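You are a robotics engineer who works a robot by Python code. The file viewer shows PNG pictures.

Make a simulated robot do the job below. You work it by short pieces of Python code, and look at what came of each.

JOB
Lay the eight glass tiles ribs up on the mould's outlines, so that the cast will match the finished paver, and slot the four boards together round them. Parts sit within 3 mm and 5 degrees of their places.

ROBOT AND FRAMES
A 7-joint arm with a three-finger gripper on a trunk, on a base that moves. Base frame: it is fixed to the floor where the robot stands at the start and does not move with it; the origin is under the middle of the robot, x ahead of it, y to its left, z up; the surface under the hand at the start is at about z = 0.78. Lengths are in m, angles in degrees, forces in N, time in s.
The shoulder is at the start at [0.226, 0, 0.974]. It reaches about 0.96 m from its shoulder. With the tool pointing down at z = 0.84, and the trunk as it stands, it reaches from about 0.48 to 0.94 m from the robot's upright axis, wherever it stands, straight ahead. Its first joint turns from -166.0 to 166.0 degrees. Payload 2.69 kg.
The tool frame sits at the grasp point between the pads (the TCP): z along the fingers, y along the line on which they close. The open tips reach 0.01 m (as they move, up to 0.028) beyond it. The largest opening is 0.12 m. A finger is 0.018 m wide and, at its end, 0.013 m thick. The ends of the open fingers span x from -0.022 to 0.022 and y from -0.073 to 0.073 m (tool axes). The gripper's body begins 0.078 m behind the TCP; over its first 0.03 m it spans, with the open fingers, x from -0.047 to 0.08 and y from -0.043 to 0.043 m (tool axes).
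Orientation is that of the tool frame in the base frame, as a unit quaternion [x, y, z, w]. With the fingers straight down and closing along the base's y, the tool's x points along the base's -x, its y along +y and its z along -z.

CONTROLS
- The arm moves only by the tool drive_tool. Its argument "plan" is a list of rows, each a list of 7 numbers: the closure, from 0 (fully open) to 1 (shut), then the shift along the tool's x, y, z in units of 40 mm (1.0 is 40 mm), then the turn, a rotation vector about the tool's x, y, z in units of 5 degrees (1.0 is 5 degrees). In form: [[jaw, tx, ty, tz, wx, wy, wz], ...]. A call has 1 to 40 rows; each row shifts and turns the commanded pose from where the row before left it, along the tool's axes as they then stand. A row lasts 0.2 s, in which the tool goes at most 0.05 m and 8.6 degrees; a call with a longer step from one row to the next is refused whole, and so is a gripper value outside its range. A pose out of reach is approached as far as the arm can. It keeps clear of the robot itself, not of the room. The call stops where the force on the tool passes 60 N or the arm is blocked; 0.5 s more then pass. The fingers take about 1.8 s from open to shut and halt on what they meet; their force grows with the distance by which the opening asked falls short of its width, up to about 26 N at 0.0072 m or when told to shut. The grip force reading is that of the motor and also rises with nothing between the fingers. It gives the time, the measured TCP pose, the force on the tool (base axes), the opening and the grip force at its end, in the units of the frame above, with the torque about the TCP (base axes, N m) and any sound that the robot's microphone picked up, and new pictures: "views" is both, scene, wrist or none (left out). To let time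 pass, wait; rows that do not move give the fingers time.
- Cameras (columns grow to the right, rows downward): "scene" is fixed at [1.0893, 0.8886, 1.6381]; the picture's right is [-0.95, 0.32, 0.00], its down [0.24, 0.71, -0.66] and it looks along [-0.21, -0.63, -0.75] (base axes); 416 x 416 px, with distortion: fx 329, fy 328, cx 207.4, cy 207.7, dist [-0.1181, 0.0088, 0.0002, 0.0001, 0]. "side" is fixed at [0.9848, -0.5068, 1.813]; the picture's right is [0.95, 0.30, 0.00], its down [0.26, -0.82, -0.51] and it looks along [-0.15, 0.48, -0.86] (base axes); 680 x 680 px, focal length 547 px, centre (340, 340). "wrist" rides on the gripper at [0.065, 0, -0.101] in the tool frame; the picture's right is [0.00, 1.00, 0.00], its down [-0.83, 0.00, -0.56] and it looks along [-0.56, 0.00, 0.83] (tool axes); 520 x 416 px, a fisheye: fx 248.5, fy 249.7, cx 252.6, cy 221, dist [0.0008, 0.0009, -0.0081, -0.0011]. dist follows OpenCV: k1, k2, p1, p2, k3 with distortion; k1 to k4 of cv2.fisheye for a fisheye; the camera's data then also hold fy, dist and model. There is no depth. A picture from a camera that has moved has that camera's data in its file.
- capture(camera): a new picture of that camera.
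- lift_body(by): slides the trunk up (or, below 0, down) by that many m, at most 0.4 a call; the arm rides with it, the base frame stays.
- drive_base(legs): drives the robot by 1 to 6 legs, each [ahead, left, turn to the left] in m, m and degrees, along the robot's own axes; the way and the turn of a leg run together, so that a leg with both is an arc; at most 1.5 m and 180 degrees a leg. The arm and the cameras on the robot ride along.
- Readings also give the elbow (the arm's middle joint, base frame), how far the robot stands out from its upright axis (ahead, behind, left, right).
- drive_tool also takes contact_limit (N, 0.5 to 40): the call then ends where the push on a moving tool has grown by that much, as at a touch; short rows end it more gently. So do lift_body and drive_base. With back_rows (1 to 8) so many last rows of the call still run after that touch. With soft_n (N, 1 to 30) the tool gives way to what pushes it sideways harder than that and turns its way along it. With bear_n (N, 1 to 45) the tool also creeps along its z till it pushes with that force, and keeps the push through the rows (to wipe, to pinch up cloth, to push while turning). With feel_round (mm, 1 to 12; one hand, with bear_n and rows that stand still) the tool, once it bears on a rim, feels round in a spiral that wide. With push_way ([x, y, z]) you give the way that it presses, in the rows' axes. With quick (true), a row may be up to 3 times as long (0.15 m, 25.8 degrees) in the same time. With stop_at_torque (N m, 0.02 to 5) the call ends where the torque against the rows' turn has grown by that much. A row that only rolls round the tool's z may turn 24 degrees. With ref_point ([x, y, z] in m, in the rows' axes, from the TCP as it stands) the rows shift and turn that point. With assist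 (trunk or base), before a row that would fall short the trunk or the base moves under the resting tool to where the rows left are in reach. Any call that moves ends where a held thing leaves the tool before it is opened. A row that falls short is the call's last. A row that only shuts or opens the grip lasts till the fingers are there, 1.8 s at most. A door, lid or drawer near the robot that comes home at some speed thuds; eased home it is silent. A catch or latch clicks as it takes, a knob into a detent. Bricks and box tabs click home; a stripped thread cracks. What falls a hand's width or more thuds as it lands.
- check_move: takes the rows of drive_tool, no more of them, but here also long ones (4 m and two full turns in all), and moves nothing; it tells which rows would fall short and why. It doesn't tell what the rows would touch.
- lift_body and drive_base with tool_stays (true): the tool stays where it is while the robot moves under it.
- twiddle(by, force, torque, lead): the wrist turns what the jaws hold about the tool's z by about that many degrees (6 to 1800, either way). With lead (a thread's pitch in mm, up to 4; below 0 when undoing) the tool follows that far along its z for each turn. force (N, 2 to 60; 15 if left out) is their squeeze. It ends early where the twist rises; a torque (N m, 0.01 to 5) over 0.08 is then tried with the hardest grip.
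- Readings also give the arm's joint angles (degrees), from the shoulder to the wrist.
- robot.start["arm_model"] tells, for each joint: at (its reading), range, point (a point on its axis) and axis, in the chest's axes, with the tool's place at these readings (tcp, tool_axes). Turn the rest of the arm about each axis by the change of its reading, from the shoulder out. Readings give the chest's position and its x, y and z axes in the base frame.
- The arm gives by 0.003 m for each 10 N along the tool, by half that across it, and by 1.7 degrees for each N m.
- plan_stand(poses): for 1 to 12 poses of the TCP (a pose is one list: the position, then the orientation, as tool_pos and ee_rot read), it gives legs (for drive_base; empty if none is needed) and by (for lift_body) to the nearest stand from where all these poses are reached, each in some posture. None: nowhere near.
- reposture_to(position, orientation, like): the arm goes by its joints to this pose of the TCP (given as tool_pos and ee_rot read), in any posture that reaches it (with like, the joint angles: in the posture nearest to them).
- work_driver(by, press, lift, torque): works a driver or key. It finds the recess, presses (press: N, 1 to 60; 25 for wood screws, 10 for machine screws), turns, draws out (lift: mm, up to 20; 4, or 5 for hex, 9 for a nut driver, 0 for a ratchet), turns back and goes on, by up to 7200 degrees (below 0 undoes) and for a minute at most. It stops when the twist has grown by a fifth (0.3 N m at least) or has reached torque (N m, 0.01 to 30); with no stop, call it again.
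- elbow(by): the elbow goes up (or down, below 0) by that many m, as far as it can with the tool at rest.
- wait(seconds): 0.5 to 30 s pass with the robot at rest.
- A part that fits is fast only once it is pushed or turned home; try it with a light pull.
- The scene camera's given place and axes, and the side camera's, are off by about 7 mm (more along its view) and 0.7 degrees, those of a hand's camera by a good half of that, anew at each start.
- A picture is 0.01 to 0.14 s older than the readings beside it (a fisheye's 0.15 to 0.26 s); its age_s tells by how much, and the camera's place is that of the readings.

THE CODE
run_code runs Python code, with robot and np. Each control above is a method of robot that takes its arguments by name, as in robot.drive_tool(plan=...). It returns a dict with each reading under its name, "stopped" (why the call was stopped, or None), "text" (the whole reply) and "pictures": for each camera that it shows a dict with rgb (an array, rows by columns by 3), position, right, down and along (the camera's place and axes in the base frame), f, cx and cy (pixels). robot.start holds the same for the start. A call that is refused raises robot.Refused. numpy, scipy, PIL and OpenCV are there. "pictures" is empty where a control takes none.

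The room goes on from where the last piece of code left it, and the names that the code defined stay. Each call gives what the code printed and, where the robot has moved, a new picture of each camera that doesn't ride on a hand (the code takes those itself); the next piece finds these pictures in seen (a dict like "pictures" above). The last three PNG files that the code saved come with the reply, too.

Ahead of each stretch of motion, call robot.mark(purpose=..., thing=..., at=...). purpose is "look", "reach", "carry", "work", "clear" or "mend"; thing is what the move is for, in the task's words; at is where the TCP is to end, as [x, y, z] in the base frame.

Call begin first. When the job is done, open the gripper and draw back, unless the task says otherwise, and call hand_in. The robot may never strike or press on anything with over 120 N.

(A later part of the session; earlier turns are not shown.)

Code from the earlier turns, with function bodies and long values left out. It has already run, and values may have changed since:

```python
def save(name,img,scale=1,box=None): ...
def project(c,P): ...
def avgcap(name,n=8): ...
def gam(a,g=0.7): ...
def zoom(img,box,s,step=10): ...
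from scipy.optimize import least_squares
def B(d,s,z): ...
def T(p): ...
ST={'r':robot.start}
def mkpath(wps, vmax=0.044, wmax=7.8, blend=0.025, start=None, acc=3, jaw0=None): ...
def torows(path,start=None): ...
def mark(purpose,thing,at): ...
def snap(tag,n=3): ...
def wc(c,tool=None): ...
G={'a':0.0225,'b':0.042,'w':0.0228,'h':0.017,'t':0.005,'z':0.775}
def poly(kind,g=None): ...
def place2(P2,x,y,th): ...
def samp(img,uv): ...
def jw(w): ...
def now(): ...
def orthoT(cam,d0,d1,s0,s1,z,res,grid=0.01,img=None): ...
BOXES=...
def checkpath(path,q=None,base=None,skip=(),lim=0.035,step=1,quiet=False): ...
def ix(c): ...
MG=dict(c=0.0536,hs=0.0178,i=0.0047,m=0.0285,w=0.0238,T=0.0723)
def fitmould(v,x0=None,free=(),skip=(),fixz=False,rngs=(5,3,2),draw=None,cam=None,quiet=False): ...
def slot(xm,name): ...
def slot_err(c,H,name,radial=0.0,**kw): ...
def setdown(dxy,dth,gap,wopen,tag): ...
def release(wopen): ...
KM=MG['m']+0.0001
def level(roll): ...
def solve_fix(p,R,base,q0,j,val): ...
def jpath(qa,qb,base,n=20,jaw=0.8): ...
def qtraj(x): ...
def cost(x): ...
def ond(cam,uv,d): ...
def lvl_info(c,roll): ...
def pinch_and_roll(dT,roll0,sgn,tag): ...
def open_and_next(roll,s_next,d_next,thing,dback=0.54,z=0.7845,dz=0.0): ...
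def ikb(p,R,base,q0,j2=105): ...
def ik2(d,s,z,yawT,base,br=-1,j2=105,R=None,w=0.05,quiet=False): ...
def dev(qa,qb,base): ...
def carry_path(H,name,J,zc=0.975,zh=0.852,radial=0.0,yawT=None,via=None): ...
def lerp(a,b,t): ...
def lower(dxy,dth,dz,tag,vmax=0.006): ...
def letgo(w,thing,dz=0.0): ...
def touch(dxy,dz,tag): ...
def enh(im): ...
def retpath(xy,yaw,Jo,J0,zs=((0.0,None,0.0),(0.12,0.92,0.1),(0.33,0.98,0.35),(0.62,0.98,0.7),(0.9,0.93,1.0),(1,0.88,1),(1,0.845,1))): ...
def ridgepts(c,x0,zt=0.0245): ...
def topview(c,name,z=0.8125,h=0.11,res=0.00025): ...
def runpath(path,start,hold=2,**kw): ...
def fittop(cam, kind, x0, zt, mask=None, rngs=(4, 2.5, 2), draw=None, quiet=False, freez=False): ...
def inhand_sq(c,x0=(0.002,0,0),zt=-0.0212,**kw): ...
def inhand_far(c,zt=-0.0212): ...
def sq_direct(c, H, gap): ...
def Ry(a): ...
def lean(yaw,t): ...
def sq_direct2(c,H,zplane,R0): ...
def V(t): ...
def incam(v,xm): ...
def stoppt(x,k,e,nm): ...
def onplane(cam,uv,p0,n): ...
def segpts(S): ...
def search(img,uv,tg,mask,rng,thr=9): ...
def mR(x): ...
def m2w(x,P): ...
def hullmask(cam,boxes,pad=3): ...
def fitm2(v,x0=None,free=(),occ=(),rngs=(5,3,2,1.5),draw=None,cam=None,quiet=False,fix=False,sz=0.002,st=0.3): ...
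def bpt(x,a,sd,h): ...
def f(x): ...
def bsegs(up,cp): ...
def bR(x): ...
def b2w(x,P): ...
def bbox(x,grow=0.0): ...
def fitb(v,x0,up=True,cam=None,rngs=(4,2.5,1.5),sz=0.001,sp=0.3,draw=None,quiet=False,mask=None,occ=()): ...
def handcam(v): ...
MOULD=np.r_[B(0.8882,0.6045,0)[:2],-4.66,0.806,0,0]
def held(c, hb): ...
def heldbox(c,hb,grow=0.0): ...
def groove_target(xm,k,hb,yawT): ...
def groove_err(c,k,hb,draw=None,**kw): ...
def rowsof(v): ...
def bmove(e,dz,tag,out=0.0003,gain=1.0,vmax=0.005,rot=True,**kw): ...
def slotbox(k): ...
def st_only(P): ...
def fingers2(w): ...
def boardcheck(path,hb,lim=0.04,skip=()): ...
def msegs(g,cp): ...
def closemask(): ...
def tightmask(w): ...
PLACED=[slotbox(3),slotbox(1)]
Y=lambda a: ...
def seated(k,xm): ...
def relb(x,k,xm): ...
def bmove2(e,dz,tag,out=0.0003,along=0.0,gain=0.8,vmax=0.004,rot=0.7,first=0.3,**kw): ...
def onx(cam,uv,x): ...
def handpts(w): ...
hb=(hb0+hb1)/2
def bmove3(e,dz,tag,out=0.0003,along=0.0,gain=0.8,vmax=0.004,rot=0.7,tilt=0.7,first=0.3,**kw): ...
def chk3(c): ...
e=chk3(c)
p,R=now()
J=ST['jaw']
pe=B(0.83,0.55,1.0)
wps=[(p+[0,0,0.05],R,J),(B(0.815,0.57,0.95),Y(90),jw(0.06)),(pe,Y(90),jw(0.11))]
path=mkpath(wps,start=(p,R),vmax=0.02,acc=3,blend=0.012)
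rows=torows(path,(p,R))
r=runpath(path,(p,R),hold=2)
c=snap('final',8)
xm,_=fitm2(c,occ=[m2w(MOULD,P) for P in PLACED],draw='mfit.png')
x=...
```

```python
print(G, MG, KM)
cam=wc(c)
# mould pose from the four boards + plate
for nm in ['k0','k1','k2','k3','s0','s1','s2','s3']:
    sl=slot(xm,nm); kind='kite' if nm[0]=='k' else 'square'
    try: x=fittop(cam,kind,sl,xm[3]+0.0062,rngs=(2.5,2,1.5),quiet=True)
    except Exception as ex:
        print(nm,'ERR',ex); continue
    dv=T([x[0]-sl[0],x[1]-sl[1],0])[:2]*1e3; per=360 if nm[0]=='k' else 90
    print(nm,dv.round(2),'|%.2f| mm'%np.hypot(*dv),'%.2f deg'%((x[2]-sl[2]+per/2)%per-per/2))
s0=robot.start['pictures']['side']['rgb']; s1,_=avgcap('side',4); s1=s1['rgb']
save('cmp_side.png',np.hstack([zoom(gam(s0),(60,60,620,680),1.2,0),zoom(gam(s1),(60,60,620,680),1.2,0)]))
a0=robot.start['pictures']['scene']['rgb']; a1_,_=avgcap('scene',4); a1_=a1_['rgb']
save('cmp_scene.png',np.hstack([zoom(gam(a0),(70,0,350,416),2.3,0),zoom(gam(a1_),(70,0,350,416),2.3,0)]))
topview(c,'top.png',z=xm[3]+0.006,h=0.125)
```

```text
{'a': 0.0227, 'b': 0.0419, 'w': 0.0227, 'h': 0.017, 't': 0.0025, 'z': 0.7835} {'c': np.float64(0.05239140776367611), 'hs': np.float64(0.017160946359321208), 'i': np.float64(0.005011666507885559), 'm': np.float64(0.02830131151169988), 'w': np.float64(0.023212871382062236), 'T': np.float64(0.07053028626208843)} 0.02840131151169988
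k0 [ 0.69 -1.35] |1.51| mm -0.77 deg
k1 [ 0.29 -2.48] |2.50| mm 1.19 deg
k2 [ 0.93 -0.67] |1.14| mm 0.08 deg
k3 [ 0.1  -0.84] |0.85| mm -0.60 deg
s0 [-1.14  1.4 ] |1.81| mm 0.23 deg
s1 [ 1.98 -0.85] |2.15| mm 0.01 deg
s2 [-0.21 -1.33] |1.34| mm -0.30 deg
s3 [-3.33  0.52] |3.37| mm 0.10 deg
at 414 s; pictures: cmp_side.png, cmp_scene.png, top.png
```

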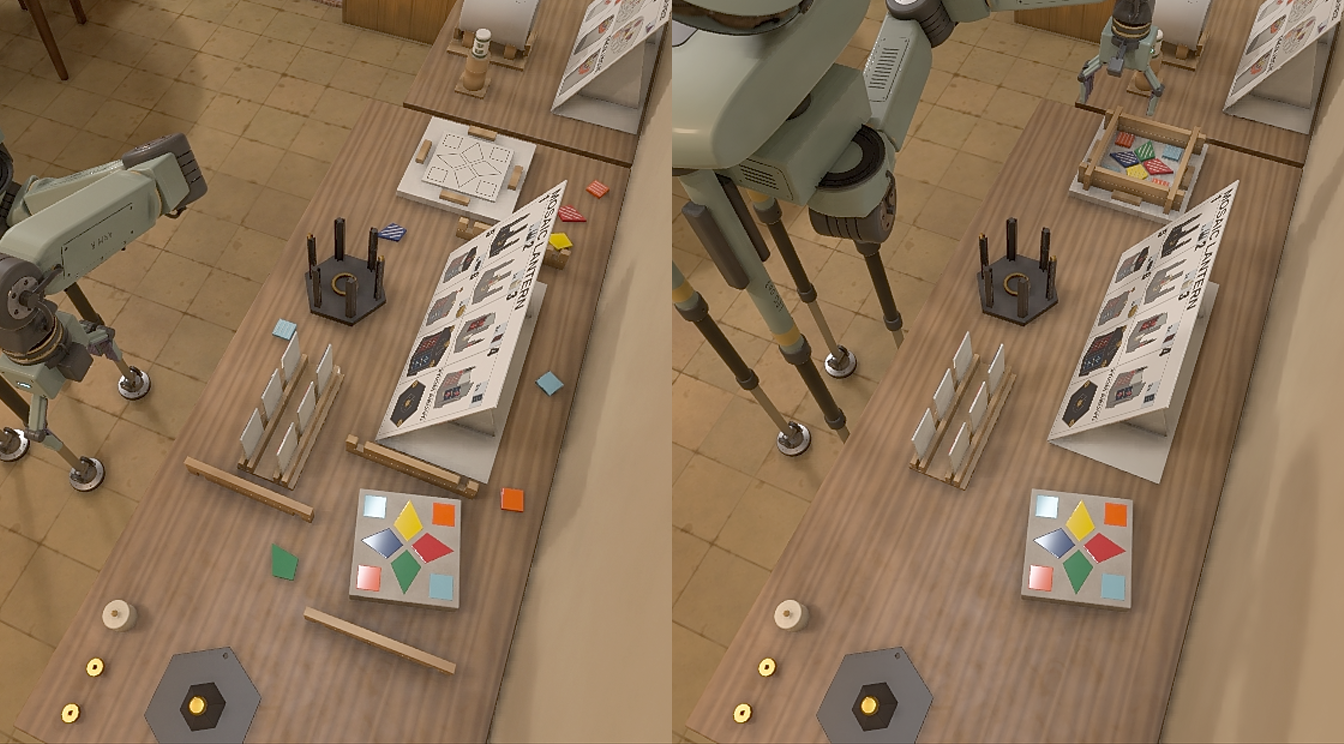

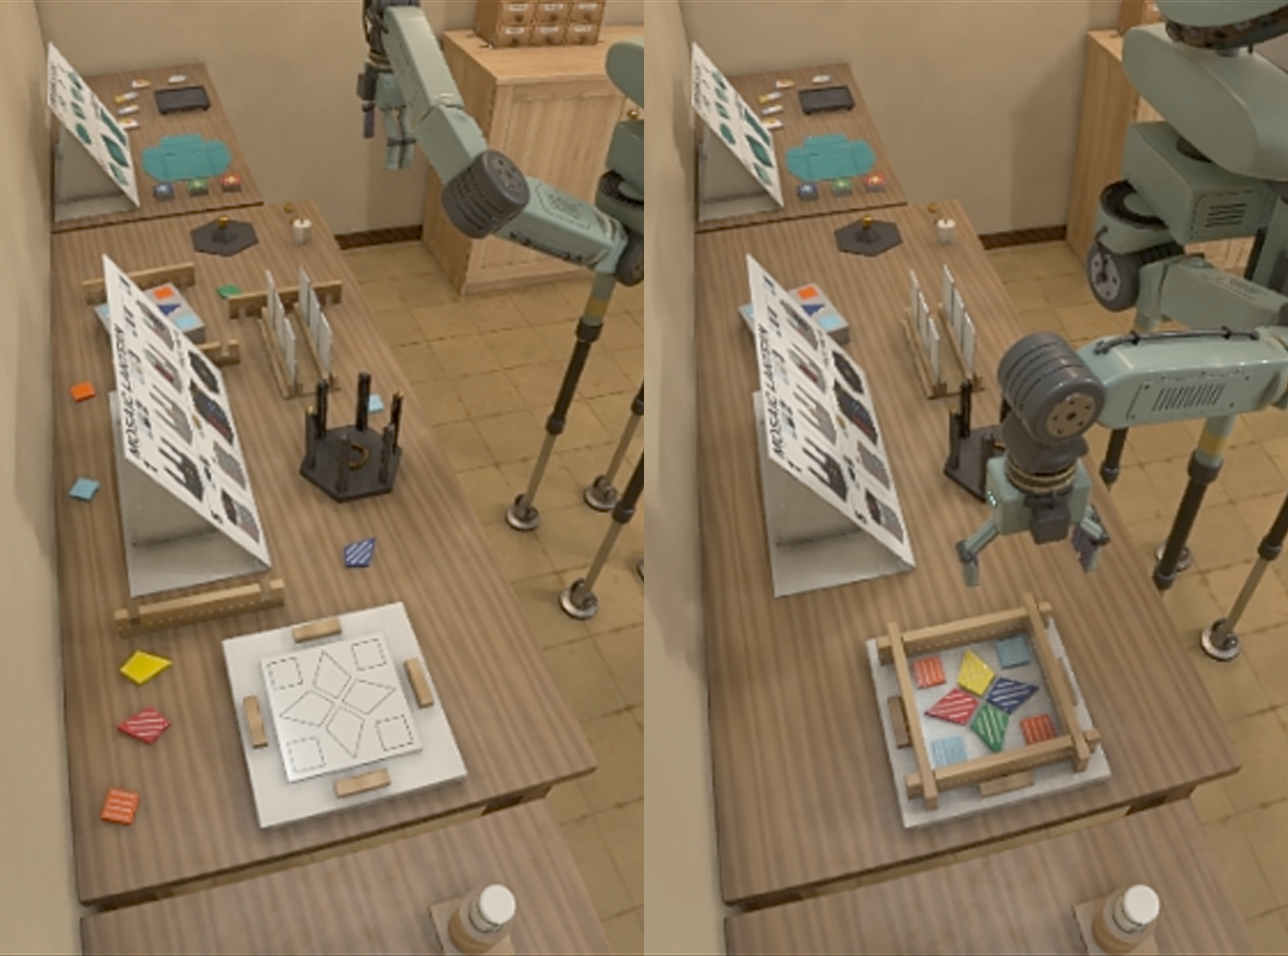

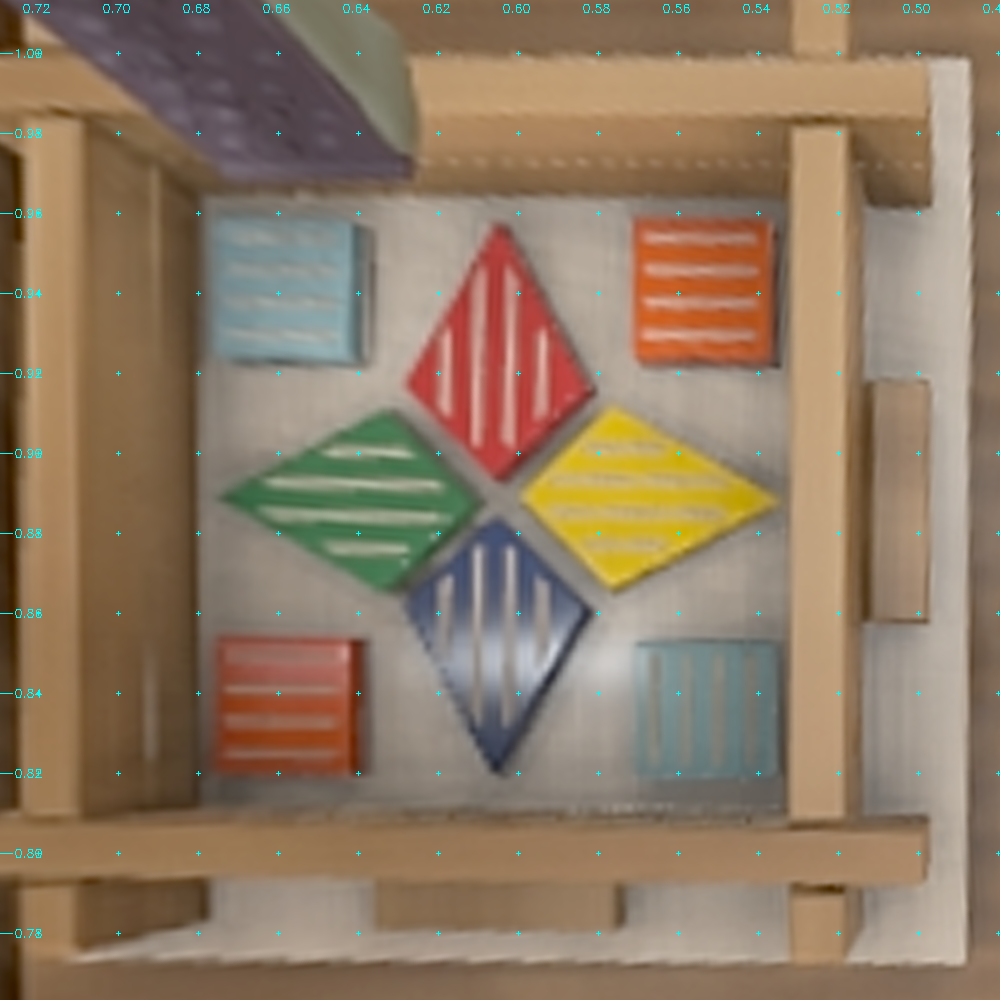

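```python
tags=['orr_released','b1_mhover','b1_released','b2_mhover','b2_released','b4_over','b4_o2','b4_o3','b4_o7','b4_released','b3_over','b3_o2','b3_o3','b3_o5','b3_released','final']
hbs={'b4':np.array([0.021,0.0008,0.07,-0.005,0]),'b3':hb}
placed={'orr':[], 'b1_mhover':[], 'b1':[3], 'b2_mhover':[3], 'b2':[3,1], 'b4_released':[3,1,0],'b4':[3,1],'b3_released':[3,1,0,2],'b3':[3,1,0],'final':[0,1,2,3]}
INFO={}
for t in tags:
    v=V(t); ks=placed.get(t,placed.get(t.split('_')[0])); occ=[m2w(MOULD,slotbox(k)) for k in ks]
    if 'released' not in t and t[:2] in hbs: occ.append(heldbox(v,hbs[t[:2]]))
    if t.endswith('mhover'): continue
    xv,_=fitm2(v,occ=occ,quiet=True); cam=wc(v); mask=tightmask(v['w'])
    if occ: mask=mask&~hullmask(cam,occ)
    INFO[t]=(cam,xv,mask); print(t,T([xv[0],xv[1],xv[3]]).round(4),xv[[2,4,5]].round(2))
M0=np.zeros(6)
def tilefit(nm,use,zfree=True):
    kind='kite' if nm[0]=='k' else 'square'; sl=slot(M0,nm); x=np.r_[sl,0.005]; fr=np.linspace(0.15,0.85,10)
    def pts(x):
        Vv=place2(poly(kind,G),*x[:3]); P=np.vstack([np.c_[Vv[i]+fr[:,None]*(Vv[(i+1)%4]-Vv[i]),np.full(len(fr),x[3])] for i in range(4)])
        E=np.vstack([np.tile(np.r_[Vv[(i+1)%4]-Vv[i],0],(len(fr),1)) for i in range(4)]); E/=np.linalg.norm(E,axis=1,keepdims=True)
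        Nn=np.c_[E[:,1],-E[:,0],E[:,2]]; Nn*=np.sign(((P[:,:2]-Vv.mean(0))*Nn[:,:2]).sum(1))[:,None]; return P,E,Nn
    for rng in (3,2,1.5):
        P,E,Nn=pts(x); ob=[]
        for t in use:
            cam,xv,mask=INFO[t]; cp=mR(xv).T@(cam['position']-[xv[0],xv[1],xv[3]]); away=((cp-P)*Nn).sum(1)<0.0
            uv=project(cam,m2w(xv,P)); un=project(cam,m2w(xv,P+Nn*1e-4))-uv; tg=project(cam,m2w(xv,P+E*1e-4))-uv; tg/=np.linalg.norm(tg,axis=1,keepdims=True)
            n=np.c_[tg[:,1],-tg[:,0]]; n*=np.sign((n*un).sum(1))[:,None]; o=np.arange(-rng-1,rng+1.01,0.25); kk=[];U=[]
            for k in np.where(away)[0]:
                L=uv[k]+o[:,None]*n[k]; ii=np.round(L).astype(int)
                if ii.min()<2 or ii[:,0].max()>517 or ii[:,1].max()>413 or not mask[ii[:,1],ii[:,0]].all(): continue
                cc=(samp(cam['rgb'],L)+samp(cam['rgb'],L+tg[k])+samp(cam['rgb'],L-tg[k]))/3; ch=cc-cc.mean(1,keepdims=True); ch=ch/(cc.mean(1,keepdims=True)+20)
                dirn=ch[:3].mean(0)-ch[-3:].mean(0)
                if np.linalg.norm(dirn)<0.08: continue
                s=ch@dirn/(dirn@dirn); s-=s[-3:].mean(); j=np.where((s[:-1]>=0.5)&(s[1:]<0.5))[0]
                if len(j)!=1: continue
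                j=j[0]; kk.append(k); U.append(uv[k]+n[k]*(o[j]+0.25*(s[j]-0.5)/(s[j]-s[j+1])))
            if kk: ob.append((t,np.array(kk),np.array(U),n[kk]))
        def f(y):
            P=pts(y)[0]; return np.r_[np.concatenate([((project(INFO[t][0],m2w(INFO[t][1],P[kk]))-U)*n).sum(1)-y[4] for t,kk,U,n in ob]),(y[3]-0.005)/0.0005,y[4]/0.3,(y[:2]-sl[:2])/0.01]
        s=least_squares(f,np.r_[x[:4],0],loss='soft_l1',f_scale=0.4,x_scale=[1e-3,1e-3,1,1e-3,1]); x=s.x
    cnt=np.bincount(np.concatenate([kk for t,kk,U,n in ob])//len(fr),minlength=4)
    print(nm,'offset mm',((x[:2]-sl[:2])*1e3).round(2),'|%.2f|'%(np.hypot(*(x[:2]-sl[:2]))*1e3),'deg %.2f'%(x[2]-sl[2]),'top %.1f'%(x[3]*1e3),'bias %.2f'%x[4],cnt,'med %.2f'%np.median(np.abs(s.fun)))
    return x
for use in ([t for t in INFO],[t for t in INFO if t[:2] in('b3','b4','fi')]):
    print(use)
    for nm in ['k0','k1','k2','k3','s0','s1','s2','s3']: tilefit(nm,use)
```

```text
orr_released [0.8879 0.6031 0.8065] [-4.75  0.24 -0.08]
b1_released [0.8899 0.6061 0.8061] [-4.64  0.14  0.05]
b2_released [0.8903 0.6053 0.8059] [-4.71  0.1   0.  ]
b4_over [0.887  0.6059 0.807 ] [-4.65 -0.01 -0.15]
b4_o2 [0.8871 0.606  0.8054] [-4.7  -0.02 -0.01]
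b4_o3 [0.8867 0.6054 0.807 ] [-4.65 -0.07 -0.06]
b4_o7 [0.8874 0.6059 0.8068] [-4.61 -0.08 -0.17]
b4_released [0.8868 0.6056 0.8066] [-4.62 -0.09 -0.11]
b3_over [0.8885 0.6057 0.8061] [-4.62 -0.02  0.01]
b3_o2 [0.8885 0.607  0.8066] [-4.55 -0.06 -0.  ]
b3_o3 [0.8886 0.6055 0.8056] [-4.65 -0.01 -0.  ]
b3_o5 [0.889  0.6068 0.8059] [-4.67 -0.01  0.01]
b3_released [0.8886 0.6063 0.8059] [-4.56 -0.06  0.01]
final [0.8891 0.606  0.8055] [-4.7 -0.   0. ]
['orr_released', 'b1_released', 'b2_released', 'b4_over', 'b4_o2', 'b4_o3', 'b4_o7', 'b4_released', 'b3_over', 'b3_o2', 'b3_o3', 'b3_o5', 'b3_released', 'final']
k0 offset mm [-1.34 -0.06] |1.35| deg -1.22 top 7.5 bias 0.18 [50 61 50 10] med 0.21
k1 offset mm [-1.16 -0.72] |1.36| deg -0.92 top 7.4 bias 0.14 [89 50  0 53] med 0.22
k2 offset mm [ 1.6  -0.54] |1.69| deg -0.51 top 7.2 bias -0.19 [70  7 65 95] med 0.31
k3 offset mm [-0.02 -0.39] |0.39| deg 0.48 top 7.5 bias -0.17 [66 60 70 58] med 0.23
s0 offset mm [0.26 0.89] |0.93| deg -2.79 top 7.3 bias -0.06 [ 3  3  0 11] med 0.19
s1 offset mm [-0.39  0.49] |0.63| deg -0.19 top 6.7 bias -0.52 [40  7 24 10] med 0.24
s2 offset mm [-0.56 -0.41] |0.69| deg 0.03 top 7.1 bias -0.23 [ 10  71 116  70] med 0.12
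s3 offset mm [0.75 0.71] |1.03| deg -0.24 top 6.8 bias -0.06 [ 2 90 56 10] med 0.10
['b4_over', 'b4_o2', 'b4_o3', 'b4_o7', 'b4_released', 'b3_over', 'b3_o2', 'b3_o3', 'b3_o5', 'b3_released', 'final']
k0 offset mm [-1.77  0.03] |1.77| deg -0.87 top 7.8 bias 0.45 [50 52 40  0] med 0.16
k1 offset mm [-1.06 -0.69] |1.27| deg -0.94 top 7.2 bias 0.08 [72 40  0 43] med 0.24
k2 offset mm [ 1.68 -0.63] |1.80| deg -0.29 top 7.1 bias -0.16 [50  0 55 71] med 0.24
k3 offset mm [ 0.  -0.4] |0.40| deg 0.46 top 7.5 bias -0.14 [60 60 60 50] med 0.22
Traceback (most recent call last):
  File "code224", line 44, in <module>
    for nm in ['k0','k1','k2','k3','s0','s1','s2','s3']: tilefit(nm,use)
                                                         ~~~~~~~^^^^^^^^
  File "code224", line 38, in tilefit
    s=least_squares(f,np.r_[x[:4],0],loss='soft_l1',f_scale=0.4,x_scale=[1e-3,1e-3,1,1e-3,1]); x=s.x
  File "code224", line 37, in f
    P=pts(y)[0]; return np.r_[np.concatenate([((project(INFO[t][0],m2w(INFO[t][1],P[kk]))-U)*n).sum(1)-y[4] for t,kk,U,n in ob]),(y[3]-0.005)/0.0005,y[4]/0.3,(y[:2]-sl[:2])/0.01]
                              ~~~~~~~~~~~~~~^^^^^^^^^^^^^^^^^^^^^^^^^^^^^^^^^^^^^^^^^^^^^^^^^^^^^^^^^^^^^^^^^^^^^^^^^^^^^^^^^^^^
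ValueError: need at least one array to concatenate
at 414 s; pictures: none, as the robot has not moved
```

```python
for t,nm in (('b4_o7','t1.png'),('b3_o5','t2.png'),('b2_released','t3.png')):
    cam,xv,mask=INFO[t]; cm=dict(cam); cm['rgb']=gam(cam['rgb']); m=T([xv[0],xv[1],0]); h=0.082; res=0.00016
    im=orthoT(cm,m[0]-h,m[0]+h,m[1]-h,m[1]+h,xv[3],res,0.5)
    save(nm,im)
```

```text
at 414 s; pictures: t1.png, t2.png, t3.png
```

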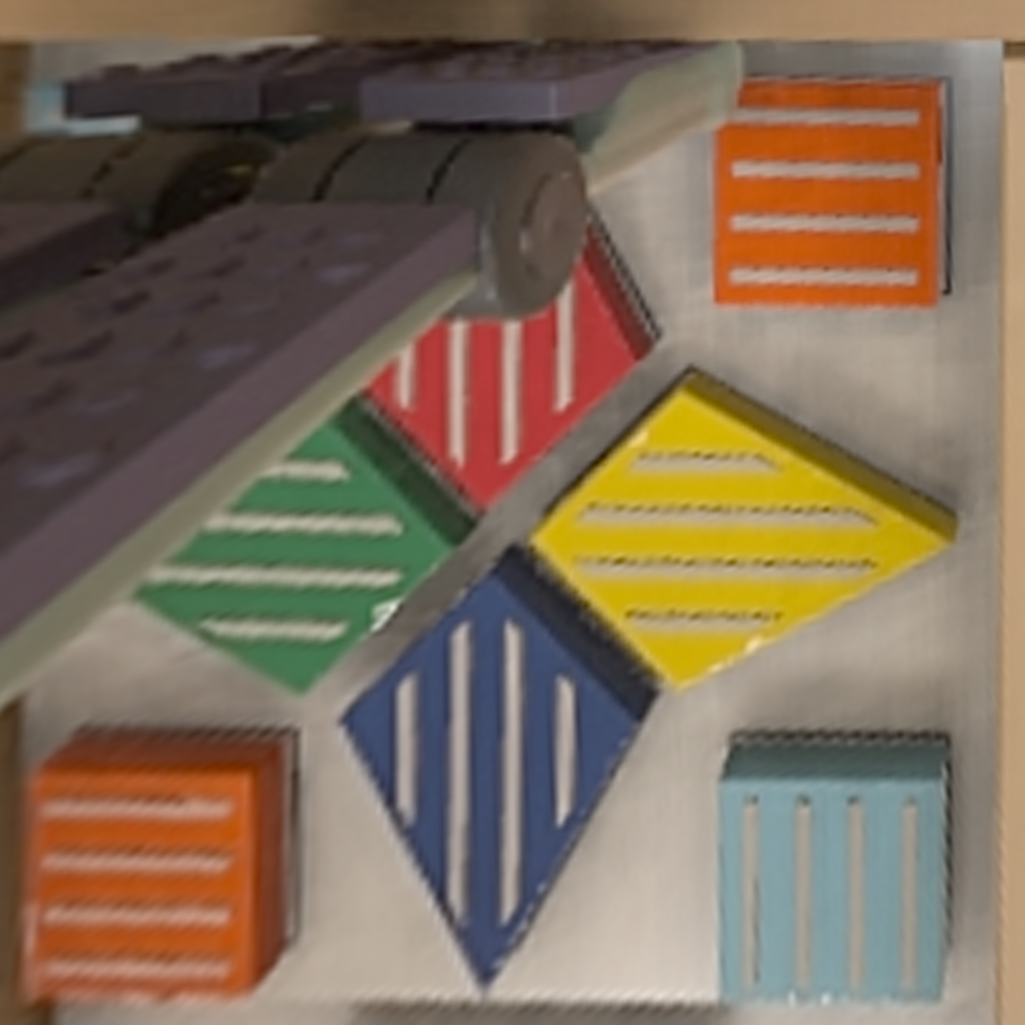

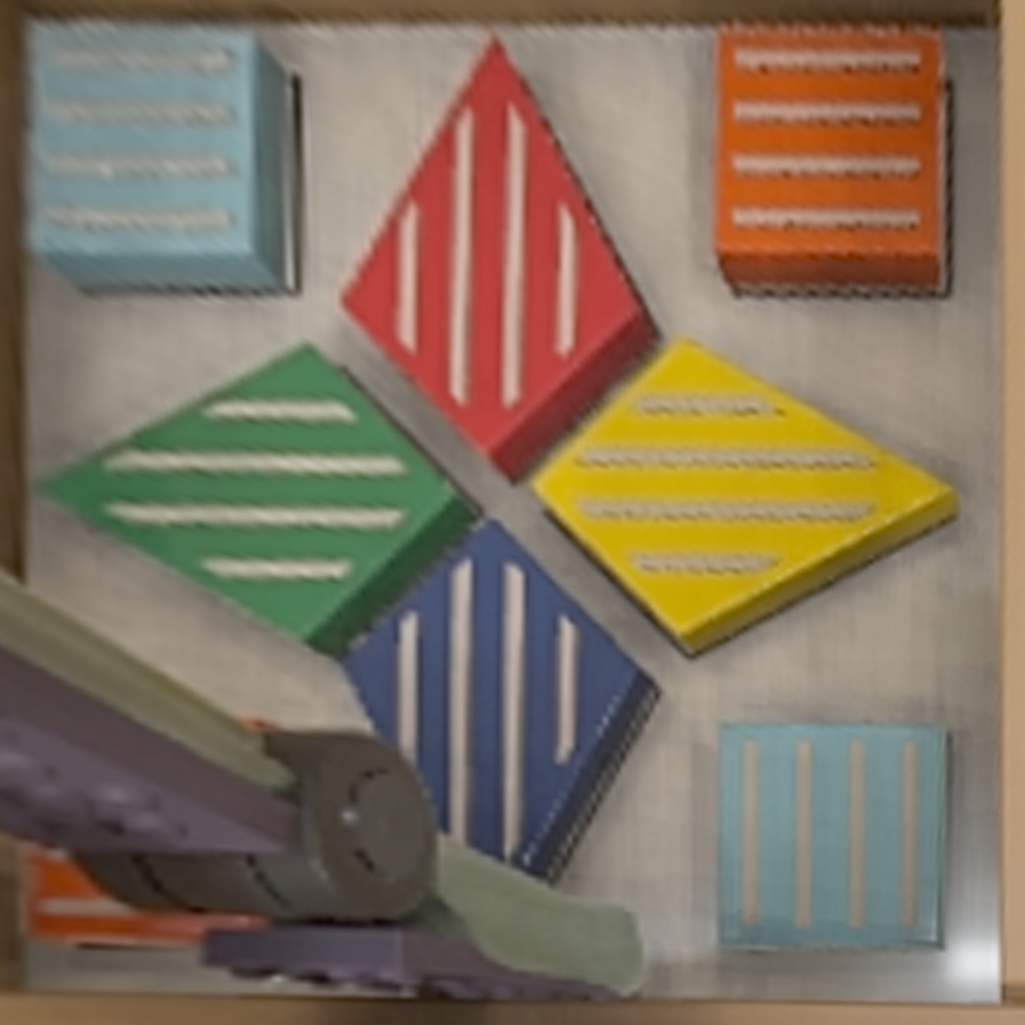

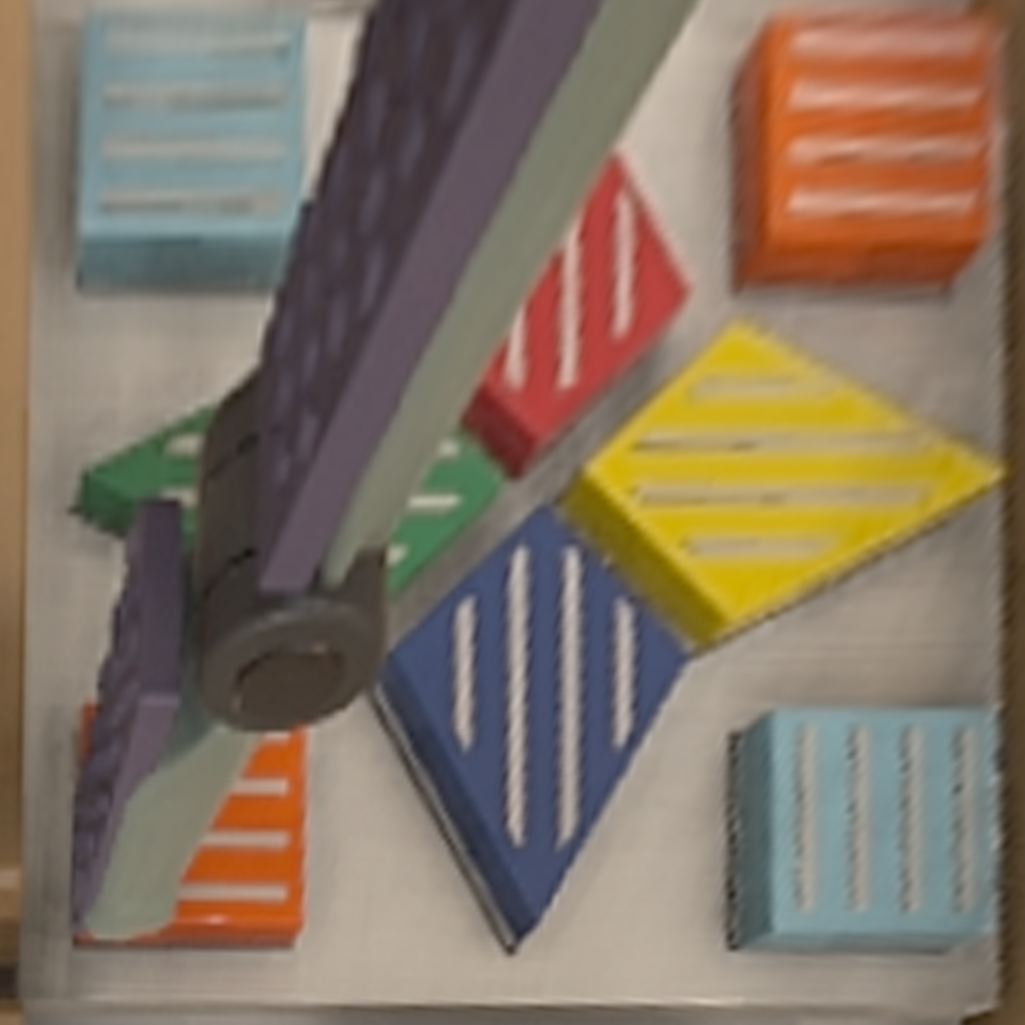

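Request:
hand_in()

```text
Handed in.
```

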